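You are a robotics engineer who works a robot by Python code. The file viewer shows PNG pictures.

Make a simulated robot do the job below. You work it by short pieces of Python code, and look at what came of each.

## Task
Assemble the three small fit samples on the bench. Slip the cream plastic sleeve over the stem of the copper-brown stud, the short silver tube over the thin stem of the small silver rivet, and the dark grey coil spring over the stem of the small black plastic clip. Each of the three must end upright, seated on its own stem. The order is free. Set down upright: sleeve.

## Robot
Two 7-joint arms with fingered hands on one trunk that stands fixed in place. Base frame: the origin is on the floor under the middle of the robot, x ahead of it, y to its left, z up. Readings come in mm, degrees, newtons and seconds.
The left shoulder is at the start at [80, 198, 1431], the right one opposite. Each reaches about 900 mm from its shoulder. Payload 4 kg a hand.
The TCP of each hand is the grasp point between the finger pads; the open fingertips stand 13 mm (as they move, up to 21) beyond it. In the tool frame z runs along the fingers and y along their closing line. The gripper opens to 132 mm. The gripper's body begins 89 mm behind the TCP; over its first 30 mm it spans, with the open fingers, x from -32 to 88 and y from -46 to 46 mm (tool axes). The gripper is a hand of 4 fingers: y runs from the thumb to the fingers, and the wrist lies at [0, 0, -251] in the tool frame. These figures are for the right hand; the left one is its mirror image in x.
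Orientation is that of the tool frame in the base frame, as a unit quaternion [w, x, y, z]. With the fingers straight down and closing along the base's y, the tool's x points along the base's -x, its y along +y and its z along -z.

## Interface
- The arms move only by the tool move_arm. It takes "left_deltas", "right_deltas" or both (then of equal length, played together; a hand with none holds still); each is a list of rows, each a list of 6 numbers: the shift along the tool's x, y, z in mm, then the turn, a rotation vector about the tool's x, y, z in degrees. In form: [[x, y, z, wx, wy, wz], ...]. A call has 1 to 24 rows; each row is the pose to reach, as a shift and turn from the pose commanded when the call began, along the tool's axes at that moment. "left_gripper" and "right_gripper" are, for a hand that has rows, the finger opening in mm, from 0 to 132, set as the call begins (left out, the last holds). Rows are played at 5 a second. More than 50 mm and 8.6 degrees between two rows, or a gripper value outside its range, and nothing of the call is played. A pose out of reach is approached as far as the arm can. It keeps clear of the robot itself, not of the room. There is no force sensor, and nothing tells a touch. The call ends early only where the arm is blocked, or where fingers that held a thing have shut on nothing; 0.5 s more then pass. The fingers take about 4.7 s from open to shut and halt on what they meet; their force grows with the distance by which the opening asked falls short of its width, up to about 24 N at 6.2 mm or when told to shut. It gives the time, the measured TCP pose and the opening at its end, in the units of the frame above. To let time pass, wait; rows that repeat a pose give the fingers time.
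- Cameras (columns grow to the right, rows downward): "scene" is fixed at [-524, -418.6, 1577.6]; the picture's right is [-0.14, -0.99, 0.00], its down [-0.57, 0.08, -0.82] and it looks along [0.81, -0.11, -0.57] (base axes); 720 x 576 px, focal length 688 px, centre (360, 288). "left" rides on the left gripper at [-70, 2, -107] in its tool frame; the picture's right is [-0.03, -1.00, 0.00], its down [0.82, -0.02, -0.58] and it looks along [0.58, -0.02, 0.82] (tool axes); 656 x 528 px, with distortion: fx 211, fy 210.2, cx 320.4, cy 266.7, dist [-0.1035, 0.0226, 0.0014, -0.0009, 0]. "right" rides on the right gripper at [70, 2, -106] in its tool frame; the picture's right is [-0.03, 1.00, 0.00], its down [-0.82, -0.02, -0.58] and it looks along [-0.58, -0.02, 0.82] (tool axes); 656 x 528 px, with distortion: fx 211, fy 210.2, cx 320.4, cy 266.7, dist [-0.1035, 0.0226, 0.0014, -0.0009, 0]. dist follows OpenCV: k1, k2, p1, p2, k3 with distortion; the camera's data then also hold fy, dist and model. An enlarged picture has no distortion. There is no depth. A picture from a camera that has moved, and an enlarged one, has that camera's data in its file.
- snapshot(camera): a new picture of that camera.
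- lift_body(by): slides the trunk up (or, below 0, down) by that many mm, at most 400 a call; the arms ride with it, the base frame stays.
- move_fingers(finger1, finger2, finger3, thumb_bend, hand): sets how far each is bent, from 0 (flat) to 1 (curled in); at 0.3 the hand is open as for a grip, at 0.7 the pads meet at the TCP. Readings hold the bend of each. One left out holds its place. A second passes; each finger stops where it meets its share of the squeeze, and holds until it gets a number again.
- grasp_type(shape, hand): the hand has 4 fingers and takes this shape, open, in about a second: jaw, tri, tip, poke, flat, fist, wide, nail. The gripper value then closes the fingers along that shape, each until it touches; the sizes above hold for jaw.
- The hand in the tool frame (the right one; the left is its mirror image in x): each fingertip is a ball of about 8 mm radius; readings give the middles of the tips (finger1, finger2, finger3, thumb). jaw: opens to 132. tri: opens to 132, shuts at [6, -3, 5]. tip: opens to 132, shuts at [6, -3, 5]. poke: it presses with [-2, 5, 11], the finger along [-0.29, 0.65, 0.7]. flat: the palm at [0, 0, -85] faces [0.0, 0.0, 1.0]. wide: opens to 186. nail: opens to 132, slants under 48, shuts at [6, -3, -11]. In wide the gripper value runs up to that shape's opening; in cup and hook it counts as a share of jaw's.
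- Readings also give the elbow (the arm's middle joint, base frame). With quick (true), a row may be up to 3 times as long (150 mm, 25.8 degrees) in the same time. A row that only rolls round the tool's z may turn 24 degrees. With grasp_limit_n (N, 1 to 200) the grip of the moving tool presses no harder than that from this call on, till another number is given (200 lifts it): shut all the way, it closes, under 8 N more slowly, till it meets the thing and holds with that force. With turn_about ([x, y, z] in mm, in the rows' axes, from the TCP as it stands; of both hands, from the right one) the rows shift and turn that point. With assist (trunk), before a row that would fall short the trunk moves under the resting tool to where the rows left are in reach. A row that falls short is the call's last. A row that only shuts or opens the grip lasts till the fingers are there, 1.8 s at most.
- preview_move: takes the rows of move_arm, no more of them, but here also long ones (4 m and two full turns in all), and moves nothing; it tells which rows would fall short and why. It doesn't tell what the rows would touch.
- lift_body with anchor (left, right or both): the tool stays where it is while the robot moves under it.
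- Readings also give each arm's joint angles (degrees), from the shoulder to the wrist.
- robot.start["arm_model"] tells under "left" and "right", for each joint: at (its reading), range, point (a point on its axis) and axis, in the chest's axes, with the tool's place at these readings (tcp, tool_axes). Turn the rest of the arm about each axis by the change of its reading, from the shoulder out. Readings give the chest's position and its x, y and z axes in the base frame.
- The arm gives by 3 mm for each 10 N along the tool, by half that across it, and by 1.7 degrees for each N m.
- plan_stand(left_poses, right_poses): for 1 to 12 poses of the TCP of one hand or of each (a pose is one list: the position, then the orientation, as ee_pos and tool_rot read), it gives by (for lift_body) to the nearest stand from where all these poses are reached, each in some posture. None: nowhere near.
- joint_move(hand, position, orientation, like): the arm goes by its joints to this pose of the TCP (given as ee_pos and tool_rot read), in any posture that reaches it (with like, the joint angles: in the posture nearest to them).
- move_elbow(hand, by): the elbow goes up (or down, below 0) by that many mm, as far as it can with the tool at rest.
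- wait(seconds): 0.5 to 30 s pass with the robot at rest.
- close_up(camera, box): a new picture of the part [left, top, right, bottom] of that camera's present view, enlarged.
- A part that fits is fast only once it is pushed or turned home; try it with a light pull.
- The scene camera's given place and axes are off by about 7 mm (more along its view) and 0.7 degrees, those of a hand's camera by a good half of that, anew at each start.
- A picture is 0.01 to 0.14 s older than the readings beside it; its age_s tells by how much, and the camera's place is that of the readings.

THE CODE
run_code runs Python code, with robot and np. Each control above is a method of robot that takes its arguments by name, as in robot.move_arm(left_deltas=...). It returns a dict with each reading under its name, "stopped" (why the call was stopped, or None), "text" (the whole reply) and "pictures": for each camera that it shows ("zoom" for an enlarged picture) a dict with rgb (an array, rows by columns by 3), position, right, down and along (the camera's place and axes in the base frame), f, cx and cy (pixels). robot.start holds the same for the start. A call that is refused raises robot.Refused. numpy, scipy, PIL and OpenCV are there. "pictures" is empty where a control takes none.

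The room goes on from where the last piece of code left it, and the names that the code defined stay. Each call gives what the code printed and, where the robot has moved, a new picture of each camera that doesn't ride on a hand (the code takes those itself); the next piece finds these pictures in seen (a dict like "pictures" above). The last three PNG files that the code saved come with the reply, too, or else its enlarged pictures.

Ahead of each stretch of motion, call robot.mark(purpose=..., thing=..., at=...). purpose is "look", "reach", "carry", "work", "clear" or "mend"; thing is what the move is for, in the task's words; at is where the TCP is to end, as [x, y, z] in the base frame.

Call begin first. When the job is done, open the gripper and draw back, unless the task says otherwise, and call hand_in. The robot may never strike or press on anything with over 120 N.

Request:
begin()

```text
The code runs in /workdir/runs/start0.
time: 0.0
left_ee_pos: [631.9, -78.7, 1094.9]
left_tool_rot: [-0.001, 0.0, 1.0, 0.001]
left_gripper_width: 131.7
left_shape: jaw
left_bend: [0.3, 0.3, 0.3, 0.3]
left_fingertips: [[-18.6, 74.6, 5.4], [17.8, 74.0, 5.2], [17.8, -74.1, 4.7], [-18.8, -73.2, 5.0]]
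left_joint angles: [-26.6, 63.0, -5.6, 49.2, 129.3, 135.5, -114.1]
left_elbow: [353.8, 58.5, 1294.9]
right_ee_pos: [323.7, -418.8, 1072.5]
right_tool_rot: [-0.001, 0.0, 1.0, 0.001]
right_gripper_width: 131.7
right_shape: jaw
right_bend: [0.3, 0.3, 0.3, 0.3]
right_fingertips: [[18.0, 74.6, 5.2], [-18.7, 74.1, 5.0], [-17.3, -74.3, 5.2], [18.3, -73.3, 5.7]]
right_joint angles: [42.4, -39.7, 86.9, 70.7, 106.4, 163.3, -26.1]
right_elbow: [108.9, -225.0, 1213.7]
trunk travel left (down, up): [-840.0, 0.0]
chest position: [3.9, -2.5, 1430.5]
chest axes: [[1.0, 0.0, -0.0023], [0.0, 1.0, 0.0013], [0.0023, -0.0013, 1.0]]
at 0 s; pictures: scene
```

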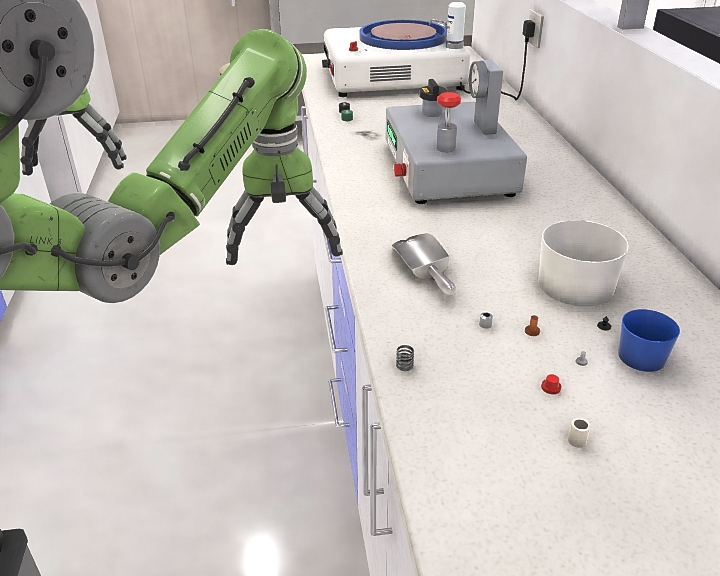

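```python
from PIL import Image
import cv2
print(robot.start.keys())
print(robot.start['arm_model'])
p=robot.start['pictures']['scene']
print({k:v for k,v in p.items() if k!='rgb'})
def save(pic,name):
    Image.fromarray(pic['rgb']).save(name)
z1=robot.close_up(camera='scene',box=[460,290,640,434])
print(z1['text'])
save(z1['pictures']['zoom'],'z1.png')
z2=robot.close_up(camera='scene',box=[370,300,610,492])
save(z2['pictures']['zoom'],'z2.png')
r=robot.snapshot(camera='right')
print(r['text'])
print({k:v for k,v in r['pictures']['right'].items() if k!='rgb'})
save(r['pictures']['right'],'r.png')
```

```text
dict_keys(['stopped', 'text', 'time', 'left_ee_pos', 'left_tool_rot', 'left_gripper_width', 'left_shape', 'left_bend', 'left_fingertips', 'left_joint angles', 'left_elbow', 'right_ee_pos', 'right_tool_rot', 'right_gripper_width', 'right_shape', 'right_bend', 'right_fingertips', 'right_joint angles', 'right_elbow', 'trunk travel left (down, up)', 'chest position', 'chest axes', 'pictures', 'arm_model'])
{'left': {'at': [-26.62, 63.03, -5.55, 49.15, 129.26, 135.52, -114.11], 'range': [[-107.0, 107.0], [-66.0, 124.0], [-26.0, 95.0], [2.0, 147.0], [-164.0, 164.0], [-164.0, 164.0], [-172.0, 172.0]], 'point': [[76.4, 199.6, 100.1], [76.6, 199.4, 0.1], [210.6, 132.3, -75.7], [354.7, 60.1, -135.2], [447.5, 13.5, -141.5], [625.1, -75.5, -81.6], [625.4, -75.6, -151.6]], 'axis': [[-0.0023, 0.0013, 1.0], [-0.4481, -0.894, 0.0001], [-0.4481, -0.894, 0.0001], [-0.4481, -0.894, 0.0001], [-0.8559, 0.4289, -0.2887], [-0.3556, 0.7913, 0.4974], [-0.0037, 0.0018, 1.0]], 'slides': [False, False, False, False, False, False, False], 'tcp': [626.1, -75.9, -332.9], 'tool_axes': [[-1.0, -0.0001, -0.0037], [-0.0001, 1.0, -0.0018], [0.0037, -0.0018, -1.0]]}, 'right': {'at': [42.43, -39.69, 86.95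, 70.73, 106.38, 163.32, -26.07], 'range': [[-107.0, 107.0], [-66.0, 124.0], [-26.0, 95.0], [2.0, 147.0], [-164.0, 164.0], [-164.0, 164.0], [-172.0, 172.0]], 'point': [[76.4, -195.5, 100.6], [76.6, -195.6, 0.6], [-2.2, -123.4, -128.9], [107.1, -223.2, -216.1], [183.1, -292.8, -201.8], [318.2, -416.3, -104.0], [318.4, -416.4, -174.0]], 'axis': [[0.0023, -0.0013, -1.0], [-0.6747, -0.7381, -0.0006], [-0.6747, -0.7381, -0.0006], [-0.6747, -0.7381, -0.0006], [0.6507, -0.5952, 0.4715], [0.7796, -0.3815, -0.4967], [0.0036, -0.0017, -1.0]], 'slides': [False, False, False, False, False, False, False], 'tcp': [319.1, -416.7, -355.3], 'tool_axes': [[-1.0, 0.0, -0.0036], [0.0, 1.0, -0.0017], [0.0036, -0.0017, -1.0]]}}
{'position': array([-524. , -418.6, 1577.6]), 'right': array([-0.1357, -0.9907,  0.    ]), 'down': array([-0.5672,  0.0777, -0.8199]), 'along': array([ 0.8124, -0.1113, -0.5725]), 'f': 687.7, 'cx': 360.0, 'cy': 288.0, 'age_s': 0.068}
4.00 times; it has an f, cx and cy of its own
taken
{'position': array([ 254.6, -418.1, 1178.4]), 'right': array([ 2.530e-02,  9.997e-01, -1.000e-04]), 'down': array([ 0.8165, -0.0205,  0.577 ]), 'along': array([ 0.5767, -0.0147, -0.8168]), 'f': 211.0, 'cx': 320.4, 'cy': 266.7, 'fy': 210.2, 'dist': array([-0.1035,  0.0226,  0.0014, -0.0009,  0.    ]), 'model': 'radial', 'age_s': 0.033}
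at 0 s; pictures: z1.png, z2.png, r.png
```

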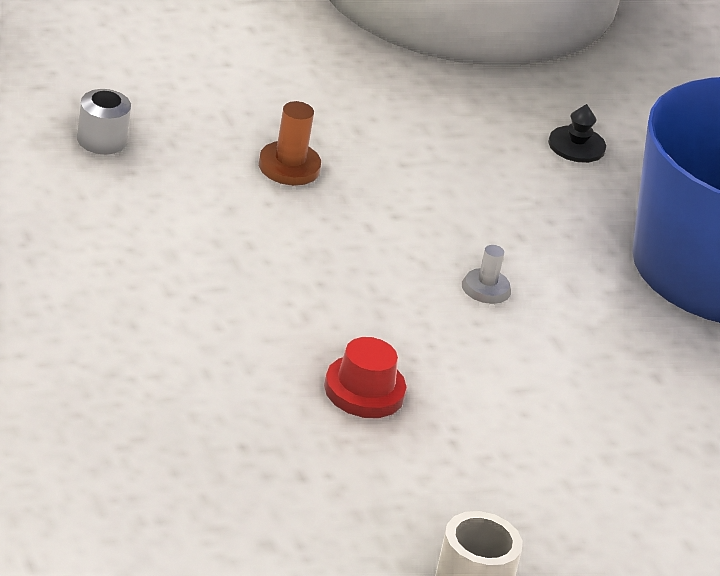

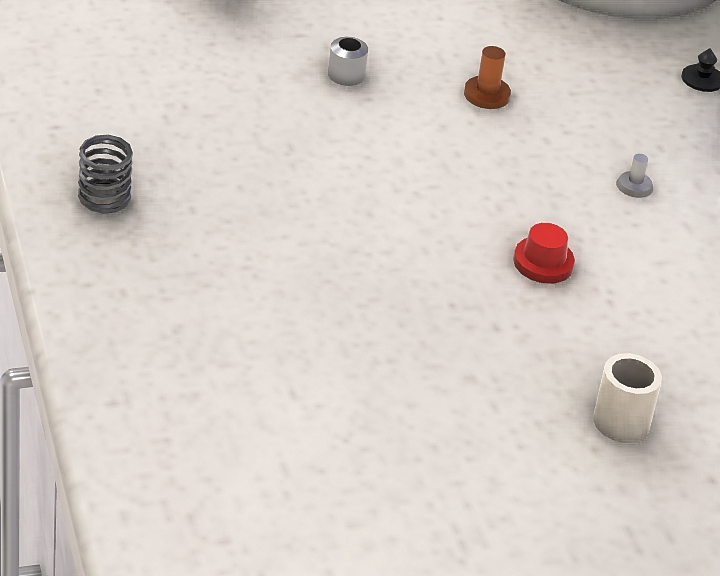

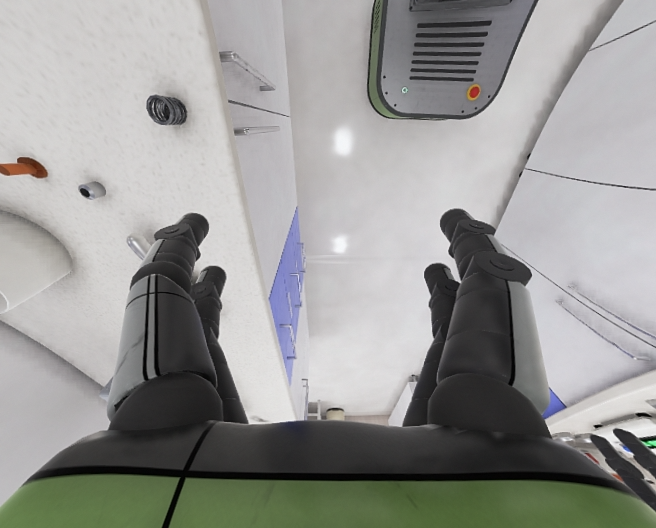

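```python
from scipy.spatial.transform import Rotation as Rot
def ray(p,u,v):
    if 'dist' in p and p.get('dist') is not None:
        K=np.array([[p['f'],0,p['cx']],[0,p.get('fy',p['f']),p['cy']],[0,0,1]])
        xy=cv2.undistortPointsIter(np.array([[[u,v]]],float),K,np.array(p['dist']),None,None,(3,100,1e-9))[0,0]
    else:
        xy=np.array([(u-p['cx'])/p['f'],(v-p['cy'])/p.get('fy',p['f'])])
    d=p['along']+xy[0]*p['right']+xy[1]*p['down']
    return np.array(p['position'],float),d/np.linalg.norm(d)
def proj(p,X):
    X=np.atleast_2d(X)-p['position']
    x=X@p['right']/(X@p['along']); y=X@p['down']/(X@p['along'])
    if 'dist' in p and p.get('dist') is not None:
        k1,k2,p1,p2,k3=p['dist']; r2=x*x+y*y
        s=1+k1*r2+k2*r2*r2
        x,y=x*s+2*p1*x*y+p2*(r2+2*x*x), y*s+p1*(r2+2*y*y)+2*p2*x*y
    return np.c_[p['cx']+p['f']*x,p['cy']+p.get('fy',p['f'])*y]
def onz(p,u,v,z):
    o,d=ray(p,u,v); return o+d*(z-o[2])/d[2]
def tri(rs):
    A=np.zeros((3,3));b=np.zeros(3)
    for o,d in rs:
        M=np.eye(3)-np.outer(d,d);A+=M;b+=M@o
    X=np.linalg.solve(A,b)
    return X,[np.linalg.norm(np.cross(X-o,d)) for o,d in rs]
def info(p): return {k:v for k,v in p.items() if k!='rgb'}
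def cu(cam,box,name=None):
    z=robot.close_up(camera=cam,box=[int(b) for b in box])['pictures']['zoom']
    if name: save(z,name)
    return z
sc0=robot.start['pictures']['scene']; r0=r['pictures']['right']
za=cu('right',[0,80,200,240],'za.png'); print(info(za))
zb=cu('scene',[460,290,580,386],'zb.png'); print(info(zb))
l0=robot.snapshot(camera='left')['pictures']['left']; save(l0,'l.png'); print(info(l0))
print(tri([ray(sc0,486.5,315),ray(r0,85,191)]))
print(tri([ray(sc0,405,350),ray(r0,158,108)]))
```

```text
{'position': array([ 254.6, -418.1, 1178.4]), 'right': array([ 2.530e-02,  9.997e-01, -1.000e-04]), 'down': array([ 0.8165, -0.0205,  0.577 ]), 'along': array([ 0.5767, -0.0147, -0.8168]), 'f': 592.4, 'cx': 1005.7, 'cy': 602.4, 'age_s': 0.033}
{'position': array([-524. , -418.6, 1577.6]), 'right': array([-0.1357, -0.9907,  0.    ]), 'down': array([-0.5672,  0.0777, -0.8199]), 'along': array([ 0.8124, -0.1113, -0.5725]), 'f': 4126.4, 'cx': -600.0, 'cy': -12.0, 'age_s': 0.068}
{'position': array([ 701.1,  -75.5, 1199.1]), 'right': array([ 2.530e-02, -9.997e-01, -3.000e-04]), 'down': array([-0.8152, -0.0208,  0.5789]), 'along': array([-0.5786, -0.0144, -0.8154]), 'f': 211.0, 'cx': 320.4, 'cy': 266.7, 'fy': 210.2, 'dist': array([-0.1035,  0.0226,  0.0014, -0.0009,  0.    ]), 'model': 'radial', 'age_s': 0.05}
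(array([ 308.47096707, -733.68902646,  917.35415635]), [np.float64(2.2833444217824015), np.float64(2.2833444217824295)])
(array([ 229.4380839 , -585.62112842,  928.03990103]), [np.float64(3.0619352267533047), np.float64(3.0619352267533073)])
at 0 s; pictures: za.png, zb.png, l.png
```

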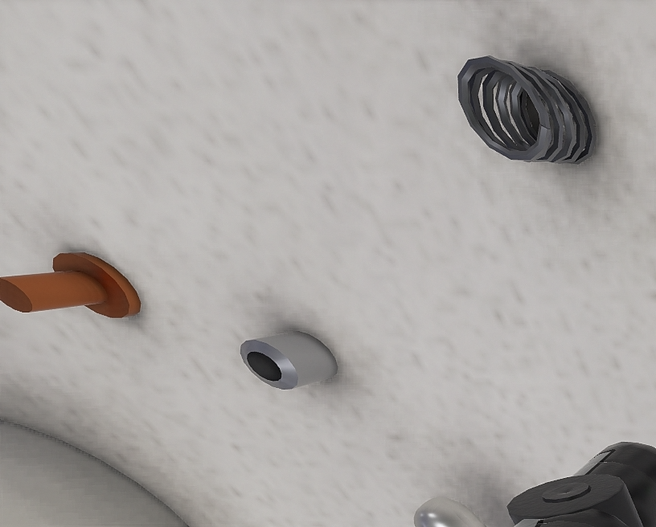

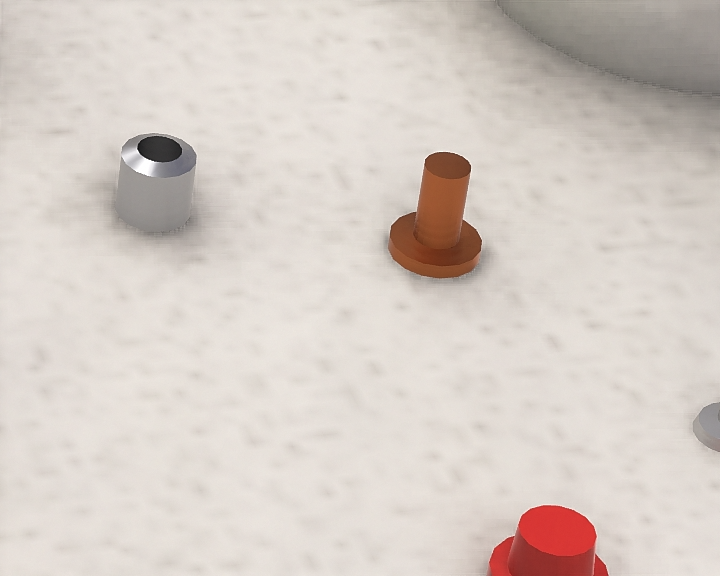

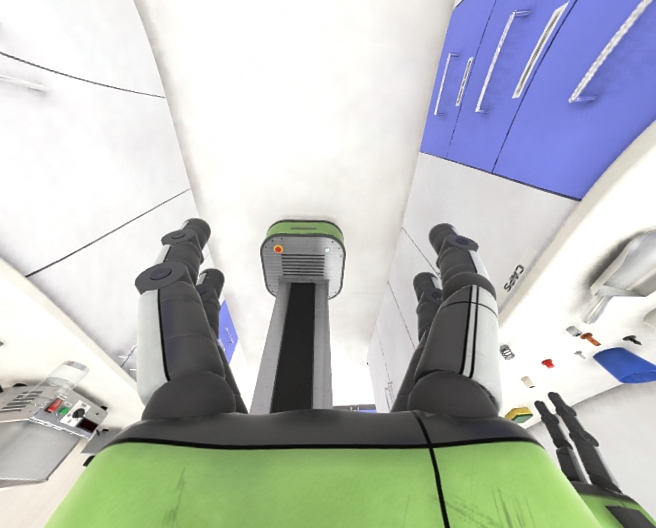

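```python
zl=cu('left',[490,300,656,430],'zl.png'); print(info(zl))
zc=cu('scene',[540,295,660,391],'zc.png'); print(info(zc))
zd=cu('scene',[510,365,630,461],'zd.png'); print(info(zd))
```

```text
{'position': array([ 701.1,  -75.5, 1199.1]), 'right': array([ 2.530e-02, -9.997e-01, -3.000e-04]), 'down': array([-0.8152, -0.0208,  0.5789]), 'along': array([-0.5786, -0.0144, -0.8154]), 'f': 718.0, 'cx': -619.5, 'cy': -111.1, 'age_s': 0.05}
{'position': array([-524. , -418.6, 1577.6]), 'right': array([-0.1357, -0.9907,  0.    ]), 'down': array([-0.5672,  0.0777, -0.8199]), 'along': array([ 0.8124, -0.1113, -0.5725]), 'f': 4126.4, 'cx': -1080.0, 'cy': -42.0, 'age_s': 0.068}
{'position': array([-524. , -418.6, 1577.6]), 'right': array([-0.1357, -0.9907,  0.    ]), 'down': array([-0.5672,  0.0777, -0.8199]), 'along': array([ 0.8124, -0.1113, -0.5725]), 'f': 4126.4, 'cx': -900.0, 'cy': -462.0, 'age_s': 0.068}
at 0 s; pictures: zl.png, zc.png, zd.png
```

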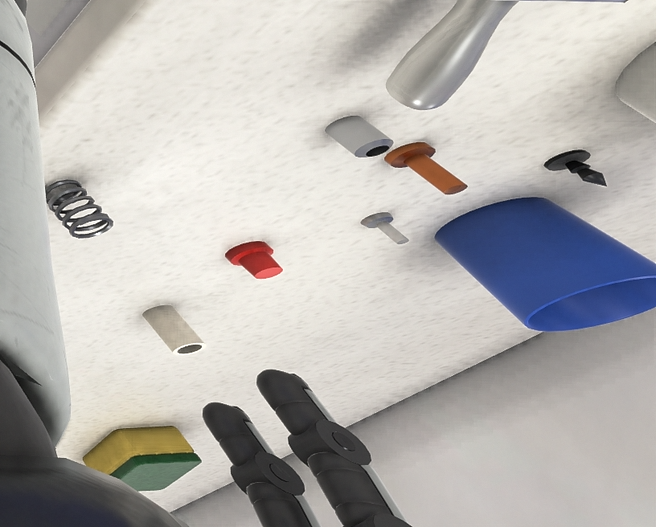

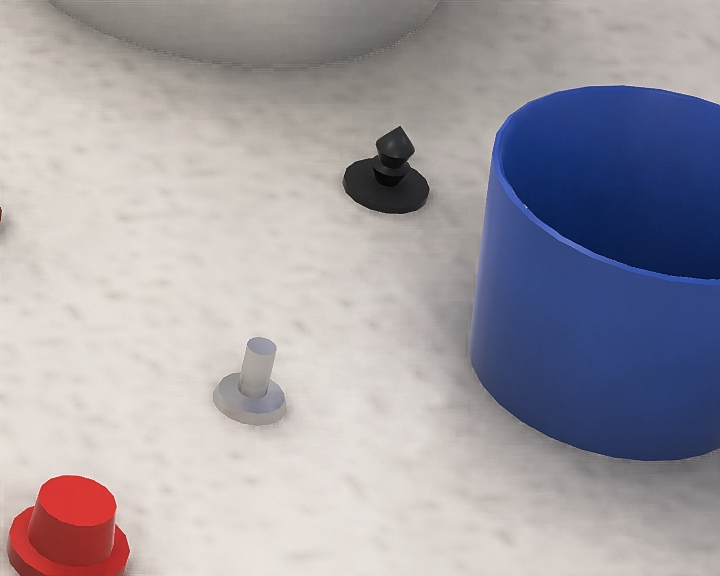

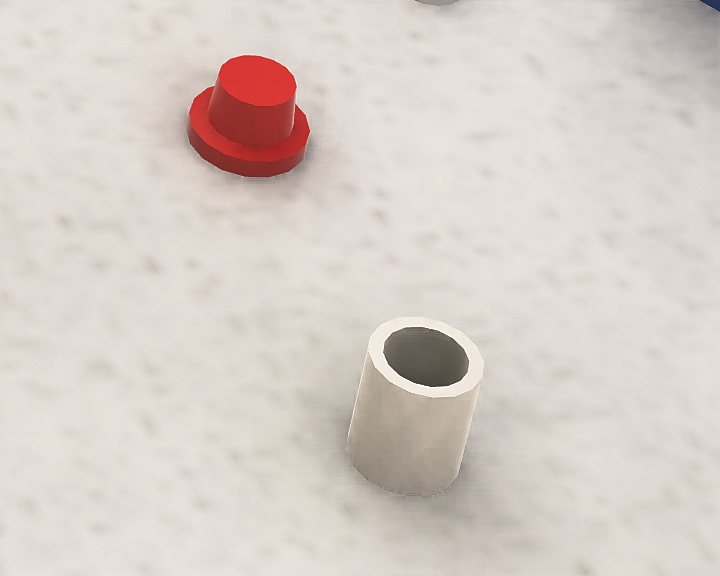

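```python
ze=cu('scene',[345,310,465,406],'ze.png'); print(info(ze))
zf=cu('scene',[190,120,390,280],'zf.png'); print(info(zf))
```

```text
{'position': array([-524. , -418.6, 1577.6]), 'right': array([-0.1357, -0.9907,  0.    ]), 'down': array([-0.5672,  0.0777, -0.8199]), 'along': array([ 0.8124, -0.1113, -0.5725]), 'f': 4126.4, 'cx': 90.0, 'cy': -132.0, 'age_s': 0.068}
{'position': array([-524. , -418.6, 1577.6]), 'right': array([-0.1357, -0.9907,  0.    ]), 'down': array([-0.5672,  0.0777, -0.8199]), 'along': array([ 0.8124, -0.1113, -0.5725]), 'f': 2475.9, 'cx': 612.0, 'cy': 604.8, 'age_s': 0.068}
at 0 s; pictures: ze.png, zf.png
```

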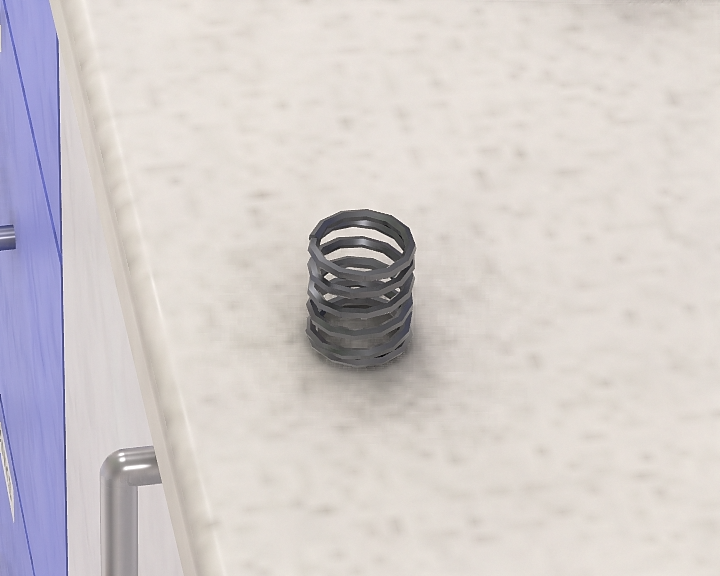

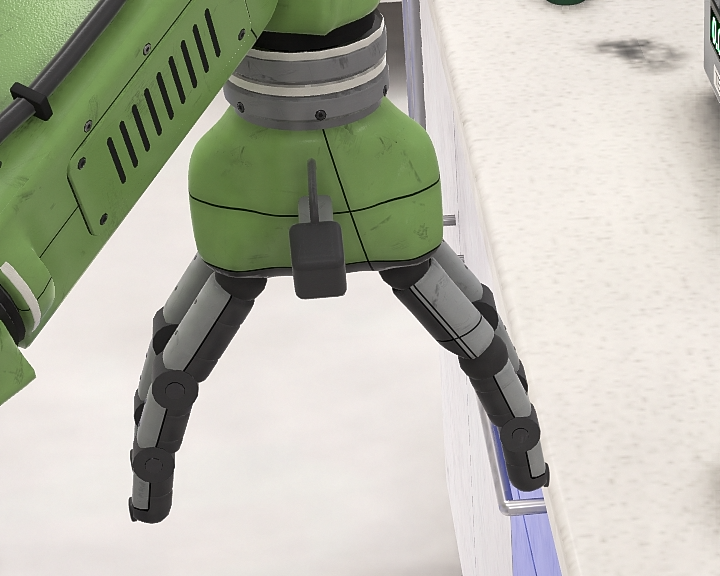

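```python
np.set_printoptions(precision=2,suppress=True)
obs0={'tube':[(zb,159.5,149),(za,263,366),(zl,377,151)],
'stud':[(zb,447.5,165),(za,14,295),(zl,456,190)],
'spring':[(ze,361.5,246),(za,504,108),(zl,93,227)],
'rivet':[(zc,261,346),(zl,403,241)],
'clip':[(zc,400,126),(zl,606,185)],
'sleeve':[(zd,426,356),(zl,188.5,348.5)],
'red':[(zd,257,80),(zl,268.5,273)]}
for k,o in obs0.items():
    X,e=tri([ray(*a) for a in o]); print(k,X,np.array(e), 'mm/px',((X-sc0['position'])@sc0['along'])/4126.4)
for z in (895,900,905):
  print(z)
  for k,(p,u,v) in {'tube':(zb,154,210),'stud':(zb,434.5,251),'spring':(ze,359,332),'rivet':(zc,249.5,401),'clip':(zc,386,187),'sleeve':(zd,403,455),'red':(zd,247,137),'blue':(zc,618,362)}.items():
    print(' ',k,onz(p,u,v,z))
```

```text
tube [ 309.29 -733.87  917.52] [2.07 1.18 1.07] mm/px 0.26414097342495246
stud [ 280.43 -801.28  926.04] [2.78 2.21 0.61] mm/px 0.2590947092398601
spring [ 230.27 -586.1   925.83] [2.98 3.17 0.41] mm/px 0.243443763748655
rivet [ 199.63 -848.96  917.39] [2.49 2.49] mm/px 0.2456734442884926
clip [ 277.14 -919.41  919.65] [2.31 2.31] mm/px 0.2625211882728192
sleeve [  50.   -779.47  930.67] [3.71 3.71] mm/px 0.2124983217595269
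red [ 151.75 -783.39  917.83] [2.76 2.76] mm/px 0.23441756991448365
895
  tube [ 314.11 -737.58  895.  ]
  stud [ 286.95 -806.16  895.  ]
  spring [ 235.7  -590.25  895.  ]
  rivet [ 207.44 -854.87  895.  ]
  clip [ 285.3  -925.53  895.  ]
  sleeve [  58.02 -786.6   895.  ]
  red [ 159.41 -789.16  895.  ]
  blue [ 209.06 -953.33  895.  ]
900
  tube [ 307.97 -735.25  900.  ]
  stud [ 281.01 -803.32  900.  ]
  spring [ 230.14 -588.99  900.  ]
  rivet [ 202.08 -851.67  900.  ]
  clip [ 279.37 -921.82  900.  ]
  sleeve [  53.76 -783.9   900.  ]
  red [ 154.41 -786.45  900.  ]
  blue [ 203.69 -949.41  900.  ]
905
  tube [ 301.83 -732.91  905.  ]
  stud [ 275.07 -800.48  905.  ]
  spring [ 224.57 -587.73  905.  ]
  rivet [ 196.73 -848.47  905.  ]
  clip [ 273.44 -918.1   905.  ]
  sleeve [  49.5 -781.2  905. ]
  red [ 149.4  -783.73  905.  ]
  blue [ 198.32 -945.49  905.  ]
at 0 s; pictures: none, as the robot has not moved
```

```python
zg=cu('scene',[510,210,710,380],'zg.png'); print(info(zg))
def Rq(q): return Rot.from_quat([q[1],q[2],q[3],q[0]])
def qR(R):
    q=R.as_quat(); return [float(q[3]),float(q[0]),float(q[1]),float(q[2])]
def Rtool(az,tilt):
    a=np.radians(az);t=np.radians(tilt)
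    h=np.array([np.cos(a),np.sin(a),0]);up=np.array([0,0,1.])
    z=h*np.sin(t)-up*np.cos(t); x=h*np.cos(t)+up*np.sin(t); y=np.cross(z,x)
    return Rot.from_matrix(np.c_[x,y,z])
PIN=np.array([-18,0,5.])
def pose(P,az,tilt,pin=None):
    R=Rtool(az,tilt); return np.array(P,float)-R.apply(PIN if pin is None else pin),R
def pl(p): return [float(v) for v in p[0]]+qR(p[1])
for tilt in (30,35,38,42,45):
    ps=[pose([230,-587,918],-75,tilt),pose([278,-920,921],-75,tilt),pose([278,-920,965],-75,tilt),pose([309,-734,912],-75,tilt),pose([200,-850,915],-75,tilt),pose([51,-781,920],-85,tilt),pose([280,-802,925],-75,tilt)]
    print(tilt,robot.plan_stand(right_poses=[pl(p) for p in ps])['text'])
```

```text
{'position': array([-524. , -418.6, 1577.6]), 'right': array([-0.14, -0.99,  0.  ]), 'down': array([-0.57,  0.08, -0.82]), 'along': array([ 0.81, -0.11, -0.57]), 'f': 2330.2, 'cx': -487.1, 'cy': 264.3, 'age_s': 0.068}
30 by: None
35 by: None
38 by: -300.0
42 by: -200.0
45 by: -300.0
at 0 s; pictures: scene, zg.png
```

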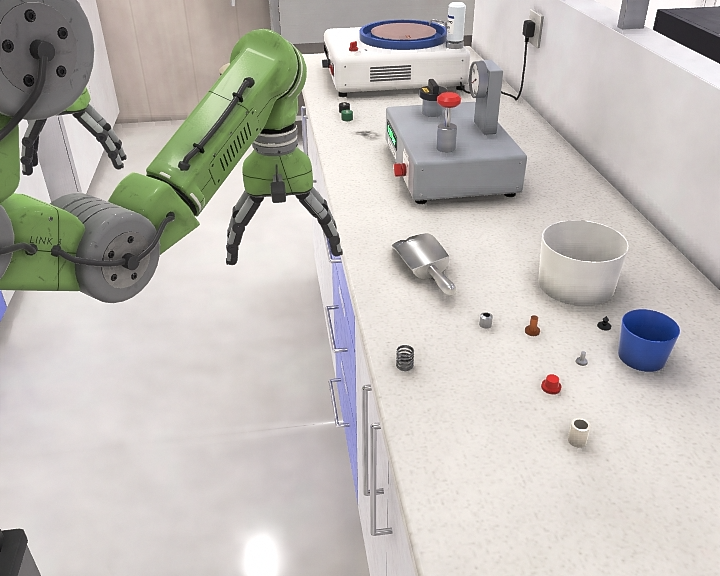

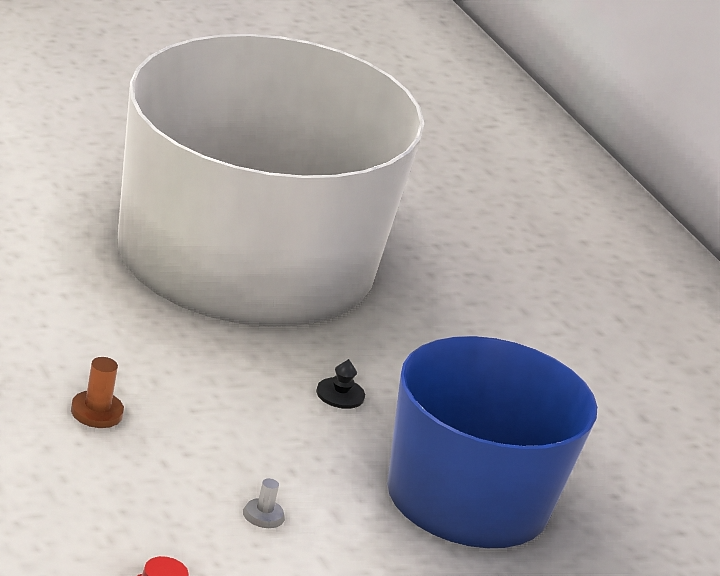

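```python
from scipy.optimize import least_squares
def fitc(P):
    P=np.array(P)[:,:2];A=np.c_[2*P,np.ones(len(P))];s=np.linalg.lstsq(A,(P**2).sum(1),rcond=None)[0]
    r=np.sqrt(s[2]+s[0]**2+s[1]**2);return s[:2],r,np.std(np.linalg.norm(P-s[:2],axis=1))
bb=[(119,250),(140,280),(190,310),(280,326),(340,315),(370,293)]
bt=[(130,88),(160,48),(230,34),(330,50),(400,85),(424,124),(400,158),(315,177),(230,167),(160,134)]
cb=[(389,488),(405,517),(440,539),(490,548),(525,541),(543,528)]
ct=[(401,372),(420,345),(470,336),(540,353),(585,384),(597,412),(580,437),(530,448),(470,437),(420,407)]
for nm,b,t in (('beaker',bb,bt),('cup',cb,ct)):
    print(nm,fitc([onz(zg,*a,900) for a in b]))
    for z in (950,960,970,980,990): print('  ',z,fitc([onz(zg,*a,z) for a in t]))
print('edge',[onz(sc0,u,v,900) for u,v in [(420,574),(372,362),(335,220)]])
print('scoop',[onz(sc0,u,v,910) for u,v in [(452,293),(432,270),(393,243),(432,236)]])
AM=robot.start['arm_model']['right']
CP=np.array(robot.start['chest position']);CA=np.array(robot.start['chest axes']).T
def fk(q,dz=0,full=False):
    R=np.eye(3);t=np.zeros(3);pts=[]
    for i in range(7):
        p=np.array(AM['point'][i]);a=np.array(AM['axis'][i]);a=a/np.linalg.norm(a)
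        pts.append(R@p+t)
        Ri=Rot.from_rotvec(a*np.radians(q[i]-AM['at'][i])).as_matrix()
        t=R@(p-Ri@p)+t;R=R@Ri
    c=CP+[0,0,dz]
    P=CA@(R@np.array(AM['tcp'])+t)+c;M=CA@R@np.array(AM['tool_axes']).T
    if full: return P,Rot.from_matrix(M),np.array([CA@p+c for p in pts])
    return P,Rot.from_matrix(M)
lo,hi=np.array(AM['range']).T
def ik(ps,q0,dz,w=0.002):
    def f(q):
        P,R=fk(q,dz);return np.r_[P-ps[0],np.degrees((R*ps[1].inv()).as_rotvec())*3,w*(q-q0)]
    s=least_squares(f,np.clip(q0,lo+1e-3,hi-1e-3),bounds=(lo,hi));return s.x,np.linalg.norm(s.fun[:6])
q0=np.array(AM['at']);print(fk(q0)[0])
for dz in (-200,-260,-300):
  for tilt in (40,45):
    print(dz,tilt);q=q0.copy()
    for nm,P,az in [('spring',[230,-587,918],-75),('clip',[278,-920,921],-75),('clipup',[278,-920,960],-75),('tube',[309,-734,912],-75),('rivet',[200,-850,915],-75),('sleeve',[51,-781,920],-85),('stud',[280,-802,925],-75)]:
        q,e=ik(pose(P,az,tilt),q,dz);print('  ',nm,np.round(q),round(e,1),'elbow',np.round(fk(q,dz,True)[2][3]))
```

```text
beaker (array([ 397.75, -922.9 ]), np.float64(64.11746172045093), np.float64(0.238634842972414))
   950 (array([ 458.83, -954.38]), np.float64(73.20069264197109), np.float64(0.9242501391301574))
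   960 (array([ 443.17, -945.85]), np.float64(72.03433361326208), np.float64(0.909523400138281))
   970 (array([ 427.51, -937.31]), np.float64(70.86797458455034), np.float64(0.8947966611464407))
   980 (array([ 411.85, -928.77]), np.float64(69.70161555585075), np.float64(0.8800699221545577))
   990 (array([ 396.19, -920.24]), np.float64(68.5352565271308), np.float64(0.8653431831626387))
cup (array([ 199.98, -944.73]), np.float64(32.93961262012441), np.float64(0.43737628002911344))
   950 (array([ 213.06, -953.61]), np.float64(39.863865863738354), np.float64(0.4560353025320424))
   960 (array([ 201.31, -945.09]), np.float64(39.228686356668554), np.float64(0.44876896565294855))
   970 (array([ 189.57, -936.56]), np.float64(38.59350684958754), np.float64(0.441502628773856))
   980 (array([ 177.82, -928.04]), np.float64(37.95832734251163), np.float64(0.4342362918947808))
   990 (array([ 166.08, -919.51]), np.float64(37.32314783545043), np.float64(0.4269699550156321))
edge [array([-105.14, -541.31,  900.  ]), array([ 244.13, -541.9 ,  900.  ]), array([ 680.3, -533. ,  900. ])]
scoop [array([ 387.88, -699.36,  910.  ]), array([ 461.02, -681.57,  910.  ]), array([ 560.69, -629.52,  910.  ]), array([ 575.91, -707.47,  910.  ])]
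[ 322.18 -418.74 1073.92]
-200 40
   spring [  66.  -47.   77.   93.  143.  101. -113.] 0.0 elbow [  77. -191.  989.]
   clip [  75.   47.   24.   33.  159.   75. -111.] 0.0 elbow [ 158. -480. 1093.]
   clipup [  75.   48.   27.   33.  157.   80. -113.] 0.0 elbow [ 159. -484. 1108.]
   tube [  64.    3.   47.   74.  142.  101. -112.] 0.0 elbow [ 150. -341.  982.]
   rivet [  81.   21.   37.   58.  157.   92. -123.] 0.0 elbow [ 116. -419. 1018.]
   sleeve [  96.    4.   47.   74.  155.  103. -131.] 0.0 elbow [  65. -360.  984.]
   stud [  71.   16.   41.   64.  148.   97. -116.] 0.0 elbow [ 148. -392. 1006.]
-200 45
   spring [  65.  -49.   73.   99.  145.   93. -109.] 0.0 elbow [  69. -172.  981.]
   clip [  75.   40.   27.   38.  160.   71. -109.] 0.0 elbow [ 154. -464. 1069.]
   clipup [  75.   41.   30.   38.  158.   76. -111.] 0.0 elbow [ 155. -469. 1084.]
   tube [  64.   -2.   47.   77.  144.   94. -108.] 0.0 elbow [ 143. -324.  971.]
   rivet [  81.   17.   38.   62.  160.   86. -121.] 0.0 elbow [ 112. -402. 1003.]
   sleeve [  96.   -0.   47.   78.  159.   96. -128.] 0.0 elbow [  65. -342.  972.]
   stud [  71.   11.   41.   68.  150.   91. -113.] 0.0 elbow [ 143. -375.  993.]
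-260 40
   spring [  66.  -46.   86.   91.  137.  113. -120.] 0.0 elbow [  87. -212.  950.]
   clip [  75.   49.   28.   33.  156.   83. -114.] 0.0 elbow [ 160. -486. 1058.]
   clipup [  75.   52.   30.   32.  154.   88. -115.] 0.0 elbow [ 161. -491. 1079.]
   tube [  64.    5.   54.   71.  137.  111. -118.] 0.0 elbow [ 158. -358.  949.]
   rivet [  81.   24.   43.   56.  153.  100. -126.] 0.0 elbow [ 118. -433.  985.]
   sleeve [  96.    6.   54.   71.  150.  112. -135.] 0.0 elbow [  63. -380.  952.]
   stud [  71.   19.   47.   62.  144.  106. -120.] 0.0 elbow [ 154. -407.  975.]
-260 45
   spring [  65.  -48.   81.   98.  140.  105. -116.] 0.0 elbow [  79. -196.  937.]
   clip [  75.   42.   31.   39.  157.   79. -112.] 0.0 elbow [ 156. -472. 1033.]
   clipup [  75.   45.   34.   38.  155.   84. -114.] 0.0 elbow [ 158. -478. 1053.]
   tube [  64.    1.   53.   76.  139.  104. -114.] 0.0 elbow [ 152. -343.  935.]
   rivet [  81.   20.   43.   61.  156.   95. -124.] 0.0 elbow [ 115. -418.  968.]
   sleeve [  96.    3.   53.   76.  154.  106. -132.] 0.0 elbow [  63. -363.  937.]
   stud [  71.   14.   47.   67.  146.  100. -117.] 0.0 elbow [ 149. -392.  958.]
-300 40
   spring [  66.  -45.   94.   88.  133.  119. -124.] 0.0 elbow [  93. -226.  929.]
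   clip [  75.   52.   30.   31.  154.   87. -115.] 0.0 elbow [ 161. -491. 1040.]
   clipup [  75.   56.   31.   29.  153.   91. -117.] 0.0 elbow [ 162. -495. 1064.]
   tube [  64.    8.   60.   67.  134.  117. -121.] 0.0 elbow [ 164. -370.  932.]
   rivet [  81.   27.   47.   53.  151.  106. -128.] 0.0 elbow [ 119. -442.  968.]
   sleeve [  96.    9.   59.   67.  147.  118. -137.] 0.0 elbow [  61. -392.  936.]
   stud [  71.   21.   51.   58.  141.  111. -123.] 0.0 elbow [ 157. -417.  959.]
-300 45
   spring [  65.  -47.   88.   96.  136.  113. -120.] 0.0 elbow [  87. -212.  913.]
   clip [  75.   45.   34.   37.  155.   84. -114.] 0.0 elbow [ 158. -478. 1014.]
   clipup [  75.   48.   35.   36.  154.   88. -116.] 0.0 elbow [ 159. -484. 1036.]
   tube [  64.    4.   58.   73.  136.  110. -118.] 0.0 elbow [ 159. -355.  915.]
   rivet [  81.   22.   47.   59.  153.  100. -126.] 0.0 elbow [ 116. -428.  949.]
   sleeve [  96.    5.   58.   74.  151.  112. -134.] 0.0 elbow [  61. -378.  918.]
   stud [  71.   17.   51.   64.  143.  106. -120.] 0.0 elbow [ 153. -404.  940.]
at 0 s; pictures: none, as the robot has not moved
```

```python
from scipy.spatial.transform import Slerp
last=robot.start
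cmd=(np.array(last['right_ee_pos'],float),Rq(last['right_tool_rot']))
def meas(r=None):
    r=r or last
    return np.array(r['right_ee_pos'],float),Rq(r['right_tool_rot'])
def rows_of(path):
    return [[float(v) for v in np.r_[cmd[1].inv().apply(P-cmd[0]),np.degrees((cmd[1].inv()*R).as_rotvec())]] for P,R in path]
def steps(path):
    pp=[cmd]+list(path)
    return np.array([[np.linalg.norm(b[0]-a[0]),np.degrees((a[1].inv()*b[1]).magnitude())] for a,b in zip(pp,pp[1:])])
def ease(n,ramp=0.25):
    t=(np.arange(n)+0.5)/n; v=np.minimum(1,np.minimum(t,1-t)/ramp); s=np.cumsum(v); return s/s[-1]
def line(a,b,n,ramp=0.25):
    sl=Slerp([0,1],Rot.concatenate([a[1],b[1]]))
    return [(a[0]+(b[0]-a[0])*s,sl(min(s,1))) for s in ease(n,ramp)]
def show(r):
    P,R=meas(r)
    print('t',r['time'],'stopped',r['stopped'],'tcp',P,'err',P-cmd[0],np.degrees((R*cmd[1].inv()).as_rotvec()),'w',r['right_gripper_width'])
    print(' tips',r['right_fingertips'],'bend',r['right_bend']);print(' q',r['right_joint angles'],'elbow',r['right_elbow'],'chest',r['chest position'])
def go(path,grip=None,**kw):
    global cmd,last
    a=dict(right_deltas=rows_of(path),**kw)
    if grip is not None: a['right_gripper']=float(grip)
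    last=robot.move_arm(**a); cmd=path[-1]; show(last); return last
TILT=42;AZ=-82
zt=Rtool(AZ,TILT).apply([0,0,1])
pre=pose(np.array([230,-587,918.])-70*zt,AZ,TILT)
path=line(cmd,pre,17,0.2)
print(pre[0],steps(path).max(0))
print(robot.preview_move(right_deltas=rows_of(path))['text'])
q=q0.copy()
for p in path:
    q,e=ik(p,q,0);print(np.round(q),round(e,1),np.round(fk(q,0,True)[2][3]))
for dz in (-50,-100,-150,-200):
    q,e=ik(pre,q,dz);print(dz,np.round(q),round(e,1),np.round(fk(q,dz,True)[2][3]))
```

```text
[ 224.88 -550.55  985.78] [13.64  7.65]
every row is in reach
right fingertips at the last pose, as now bent (base frame): [[153.0, -577.0, 995.0], [150.0, -551.0, 971.0], [296.0, -530.0, 971.0], [300.0, -557.0, 995.0]]
[ 42. -39.  87.  70. 106. 163. -27.] 0.0 [ 112. -226. 1213.]
[ 42. -39.  86.  70. 106. 161. -28.] 0.0 [ 111. -226. 1212.]
[ 42. -39.  85.  71. 107. 158. -31.] 0.0 [ 110. -224. 1210.]
[ 41. -40.  84.  72. 107. 153. -35.] 0.0 [ 108. -222. 1206.]
[ 41. -40.  82.  73. 108. 148. -38.] 0.0 [ 103. -218. 1201.]
[ 40. -41.  80.  75. 109. 142. -41.] 0.0 [  98. -213. 1196.]
[ 40. -42.  78.  78. 111. 136. -44.] 0.0 [  91. -207. 1191.]
[ 41. -44.  76.  80. 113. 129. -47.] 0.0 [  83. -200. 1186.]
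[ 41. -45.  73.  83. 115. 123. -50.] 0.0 [  74. -193. 1181.]
[ 42. -47.  71.  85. 118. 115. -53.] 0.0 [  65. -184. 1177.]
[ 43. -48.  68.  87. 121. 108. -56.] 0.0 [  56. -174. 1173.]
[ 45. -50.  66.  89. 124.  99. -60.] 0.0 [  47. -164. 1171.]
[ 48. -51.  63.  91. 129.  91. -65.] 0.0 [  40. -153. 1169.]
[ 51. -53.  61.  92. 133.  82. -70.] 0.0 [  35. -141. 1168.]
[ 54. -53.  60.  93. 138.  76. -76.] 0.0 [  34. -133. 1167.]
[ 56. -54.  59.  93. 140.  72. -79.] 0.0 [  34. -128. 1167.]
[ 57. -54.  59.  93. 141.  71. -81.] 0.0 [  34. -127. 1167.]
-50 [ 57. -57.  65.  97. 140.  79. -86.] 0.0 [  36. -129. 1128.]
-100 [ 57. -60.  72. 100. 137.  88. -92.] 0.0 [  40. -136. 1089.]
-150 [ 57. -62.  80. 101. 134.  97. -98.] 0.0 [  47. -147. 1053.]
-200 [  57.  -63.   89.  101.  130.  106. -104.] 0.0 [  56. -161. 1020.]
at 0 s; pictures: scene
```

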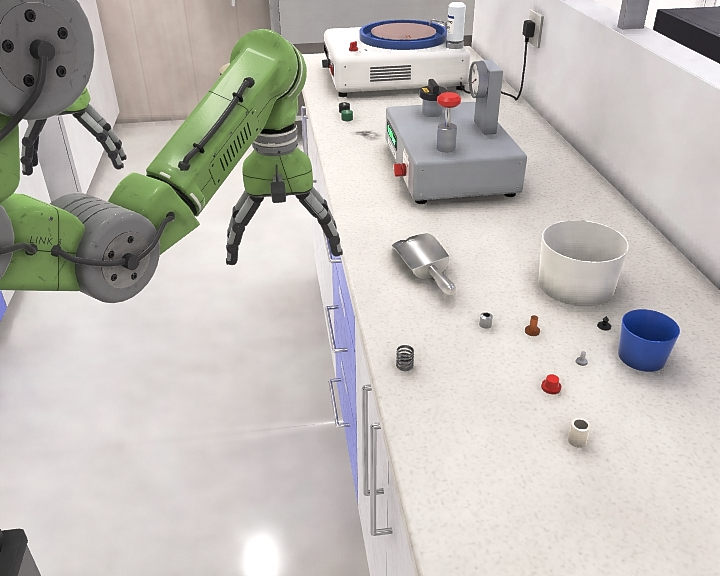

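```python
pre=pose([229,-578,970.],AZ,TILT)
path=line(cmd,pre,17,0.2)
pv=robot.preview_move(right_deltas=rows_of(path))['text'];print(pv)
assert 'every row' in pv
robot.mark(purpose='reach',thing='dark grey coil spring',at=[float(v) for v in pre[0]])
go(path,48)
last=robot.lift_body(by=-200,anchor='right');show(last)
r1=robot.snapshot(camera='right')['pictures']['right'];save(r1,'r1.png');print(info(r1));m1=last
```

```text
every row is in reach
right fingertips at the last pose, as now bent (base frame): [[159.0, -615.0, 995.0], [155.0, -588.0, 971.0], [302.0, -568.0, 971.0], [305.0, -594.0, 995.0]]
t 2.4 stopped stopped in row 10 (right hand): the arm was blocked (arm near the robot's body); the commanded pose is now the measured one tcp [ 280.8 -499.7 1032.3] err [50.4  88.23 46.54] [ 19.08 -16.44 -49.42] w 46.8
 tips [[17.8, 31.7, 5.1], [-18.9, 30.4, 4.8], [-18.7, -31.0, 4.4], [18.4, -31.2, 5.9]] bend [0.56, 0.56, 0.56, 0.56]
 q [42.9, -38.9, 72.1, 79.7, 113.4, 129.1, -49.9] elbow [95.5, -209.9, 1181.0] chest [3.1, -1.6, 1432.3]
t 3.1 stopped None tcp [ 281.2 -499.1 1031.8] err [50.8  88.83 46.04] [ 19.09 -16.59 -49.36] w 47.1
 tips [[17.8, 31.7, 5.1], [-18.9, 30.4, 4.8], [-18.7, -31.0, 4.4], [18.4, -31.2, 5.9]] bend [0.56, 0.56, 0.56, 0.56]
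 q [43.0, -39.8, 74.9, 79.0, 112.3, 130.8, -51.3] elbow [94.3, -210.4, 1177.0] chest [3.0, -1.2, 1421.8]
{'position': array([ 243.7, -505.8, 1155. ]), 'right': array([-0.69,  0.7 , -0.17]), 'down': array([0.65, 0.71, 0.27]), 'along': array([ 0.32,  0.07, -0.95]), 'f': 211.0, 'cx': 320.4, 'cy': 266.7, 'fy': 210.2, 'dist': array([-0.1 ,  0.02,  0.  , -0.  ,  0.  ]), 'model': 'radial', 'age_s': 0.051}
at 3 s; pictures: scene, r1.png
```

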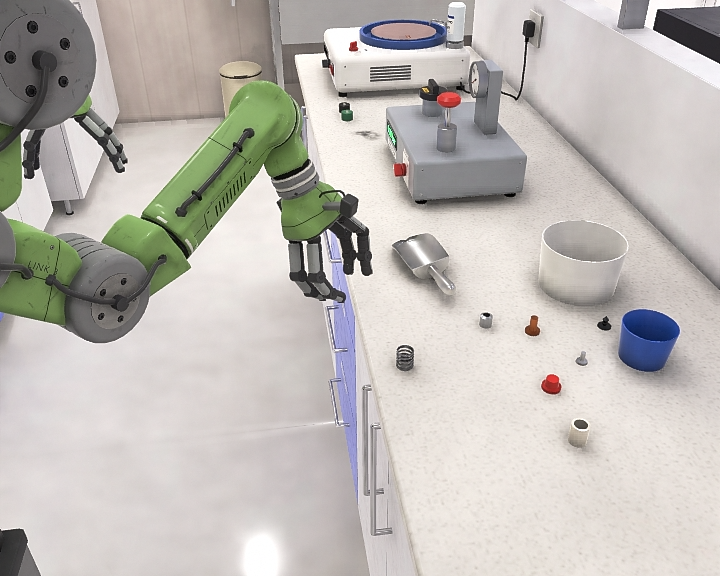

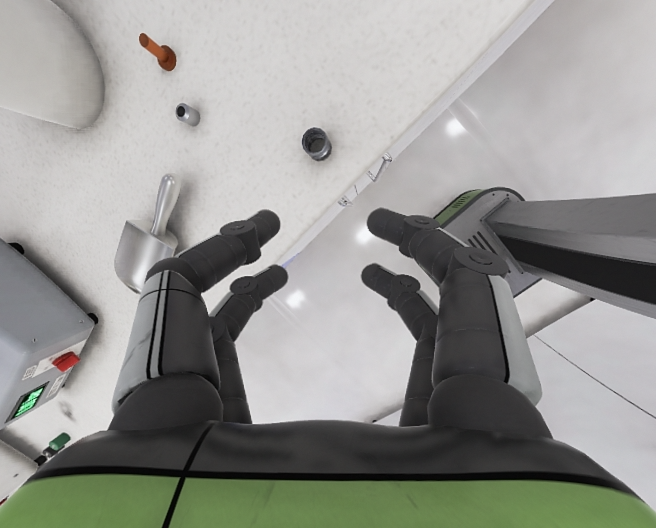

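```python
print(last['text'])
cmd=meas()
def totool(p,r):
    P,R=meas(r);q=dict(p)
    q['position']=R.inv().apply(p['position']-P)
    for k in ('right','down','along'): q[k]=R.inv().apply(p[k])
    return q
def onx(p,u,v,x):
    o,d=ray(p,u,v); return o+d*(x-o[0])/d[0]
f1=cu('right',[340,190,560,367],'f1.png');f2=cu('right',[90,190,310,367],'f2.png')
f3=cu('scene',[250,180,410,308],'f3.png')
print(info(totool(f1,last)))
g1=cu('right',[110,15,250,128]);g2=cu('right',[262,100,372,188])
```

```text
time: 3.1
left_ee_pos: [632.8, -80.2, 1086.9]
left_tool_rot: [-0.001, 0.0, 1.0, 0.001]
left_gripper_width: 131.7
left_shape: jaw
left_bend: [0.3, 0.3, 0.3, 0.3]
left_fingertips: [[-18.6, 74.6, 5.4], [17.8, 74.0, 5.2], [17.8, -74.1, 4.7], [-18.8, -73.2, 5.0]]
left_joint angles: [-26.7, 63.3, -5.5, 48.6, 129.4, 135.4, -114.0]
left_elbow: [357.3, 57.2, 1288.8]
right_ee_pos: [281.2, -499.1, 1031.8]
right_tool_rot: [-0.122, -0.37, 0.91, -0.142]
right_gripper_width: 47.1
right_shape: jaw
right_bend: [0.56, 0.56, 0.56, 0.56]
right_fingertips: [[17.8, 31.7, 5.1], [-18.9, 30.4, 4.8], [-18.7, -31.0, 4.4], [18.4, -31.2, 5.9]]
right_joint angles: [43.0, -39.8, 74.9, 79.0, 112.3, 130.8, -51.3]
right_elbow: [94.3, -210.4, 1177.0]
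right hand out of reach, approached as far as the arm can: row 1
trunk travel left (down, up): [-832.0, 8.0]
chest position: [3.0, -1.2, 1421.8]
chest axes: [[1.0, 0.0, -0.0025], [0.0, 1.0, 0.0014], [0.0025, -0.0014, 1.0]]
{'position': array([  70.7 ,    1.24, -107.84]), 'right': array([-0.02,  1.  , -0.  ]), 'down': array([-0.82, -0.02, -0.58]), 'along': array([-0.58, -0.01,  0.82]), 'f': 548.8, 'cx': -51.0, 'cy': 230.4, 'age_s': 0.051}
at 3 s; pictures: f1.png, f2.png, f3.png
```

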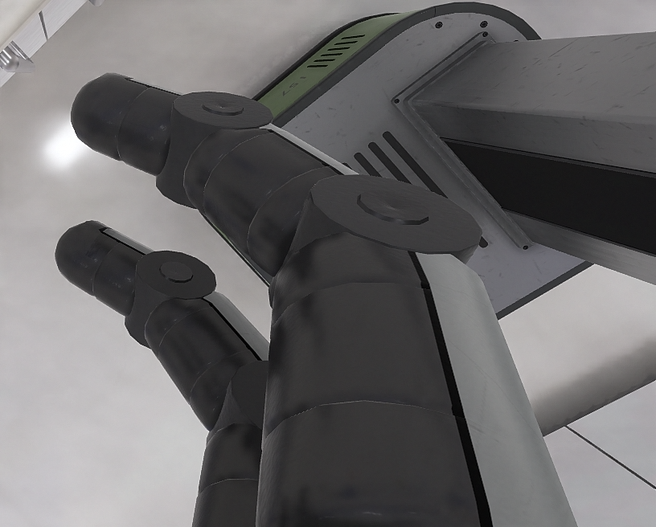

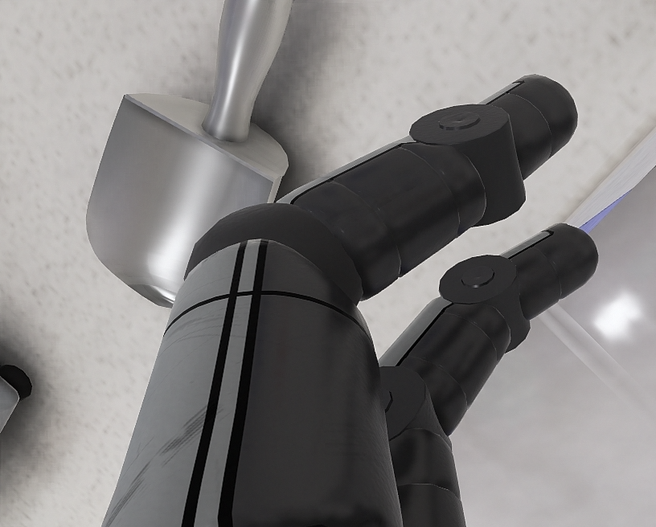

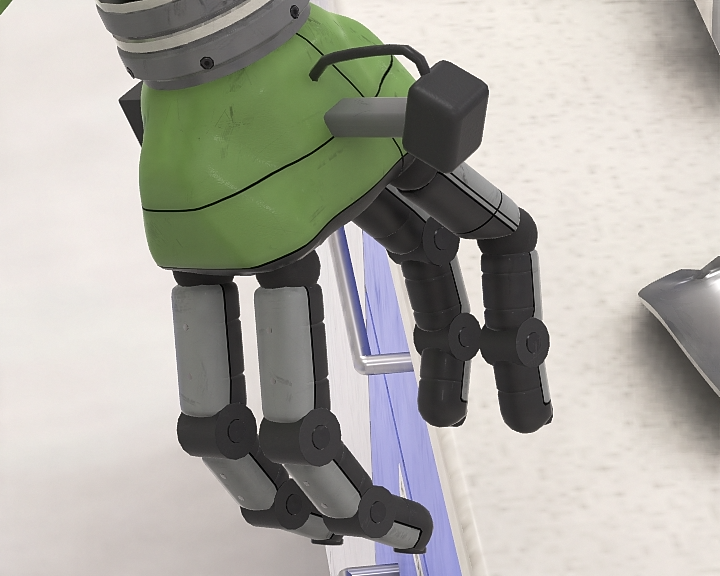

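```python
t1=totool(f1,last);t2=totool(f2,last)
print('f1 tip',onx(t1,108,112,18),'f2 tip',onx(t1,86,253,-18))
print('thumb tip',onx(t2,538,113,18),'f3 tip',onx(t2,567,255,-18))
print('f1 DIP',onx(t1,223,111,27),onx(t1,174,105,27),onx(t1,272,116,27),'f2 DIP',onx(t1,176,275,-9))
print('f1 PIP',onx(t1,395,213,29),onx(t1,311,195,29),onx(t1,481,232,29))
print('th DIP',onx(t2,459,124,27),'f3 DIP',onx(t2,478,280,-9))
t3=totool(f3,last)
for nm,u,v,x in [('PIP',317,437,29),('DIP',376,512,27),('tip',412,524,18),('thDIP',534,342,27),('thtip',524,411,18),('f3PIP',440,240,-7),('MCP',290,270,18)]:
    print(nm,onx(t3,u,v,x))
t4=totool(zf,robot.start)
for nm,u,v,x in [('PIP',175,390,29),('DIP',153,465,27),('tip',152,503,18),('thDIP',519,434,27),('thtip',528,471,18),('MCP',240,274,18),('thMCP',405,270,18),('thPIP',482,352,18)]:
    print(nm,onx(t4,u,v,x))
save(g1,'g1.png');save(g2,'g2.png')
```

```text
f1 tip [18.   37.51 13.58] f2 tip [-18.    35.09   6.08]
thumb tip [ 18.   -34.23  15.79] f3 tip [-18.   -31.2    7.43]
f1 DIP [27.   53.26 -7.99] [27.   45.   -4.51] [ 27.    61.3  -10.84] f2 DIP [ -9.    49.82 -14.1 ]
f1 PIP [ 29.    59.59 -47.02] [ 29.    51.15 -42.11] [ 29.    67.25 -51.66]
th DIP [ 27.   -42.31  -9.63] f3 DIP [ -9.   -46.35 -12.71]
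PIP [ 29.    50.88 -39.13]
DIP [27.   41.69 -4.43]
tip [18.   24.47 14.05]
thDIP [ 27.   -43.14  -8.18]
thtip [ 18.   -35.51  13.84]
f3PIP [ -7.   -53.3  -38.97]
MCP [ 18.    25.34 -80.52]
PIP [ 29.    52.82 -41.37]
DIP [27.   64.37 -8.28]
tip [18.   67.21 14.3 ]
thDIP [ 27.   -75.9  -10.88]
thtip [ 18.   -79.97  11.76]
MCP [ 18.    25.18 -82.16]
thMCP [ 18.   -35.56 -79.69]
thPIP [ 18.   -63.28 -42.95]
at 3 s; pictures: g1.png, g2.png
```

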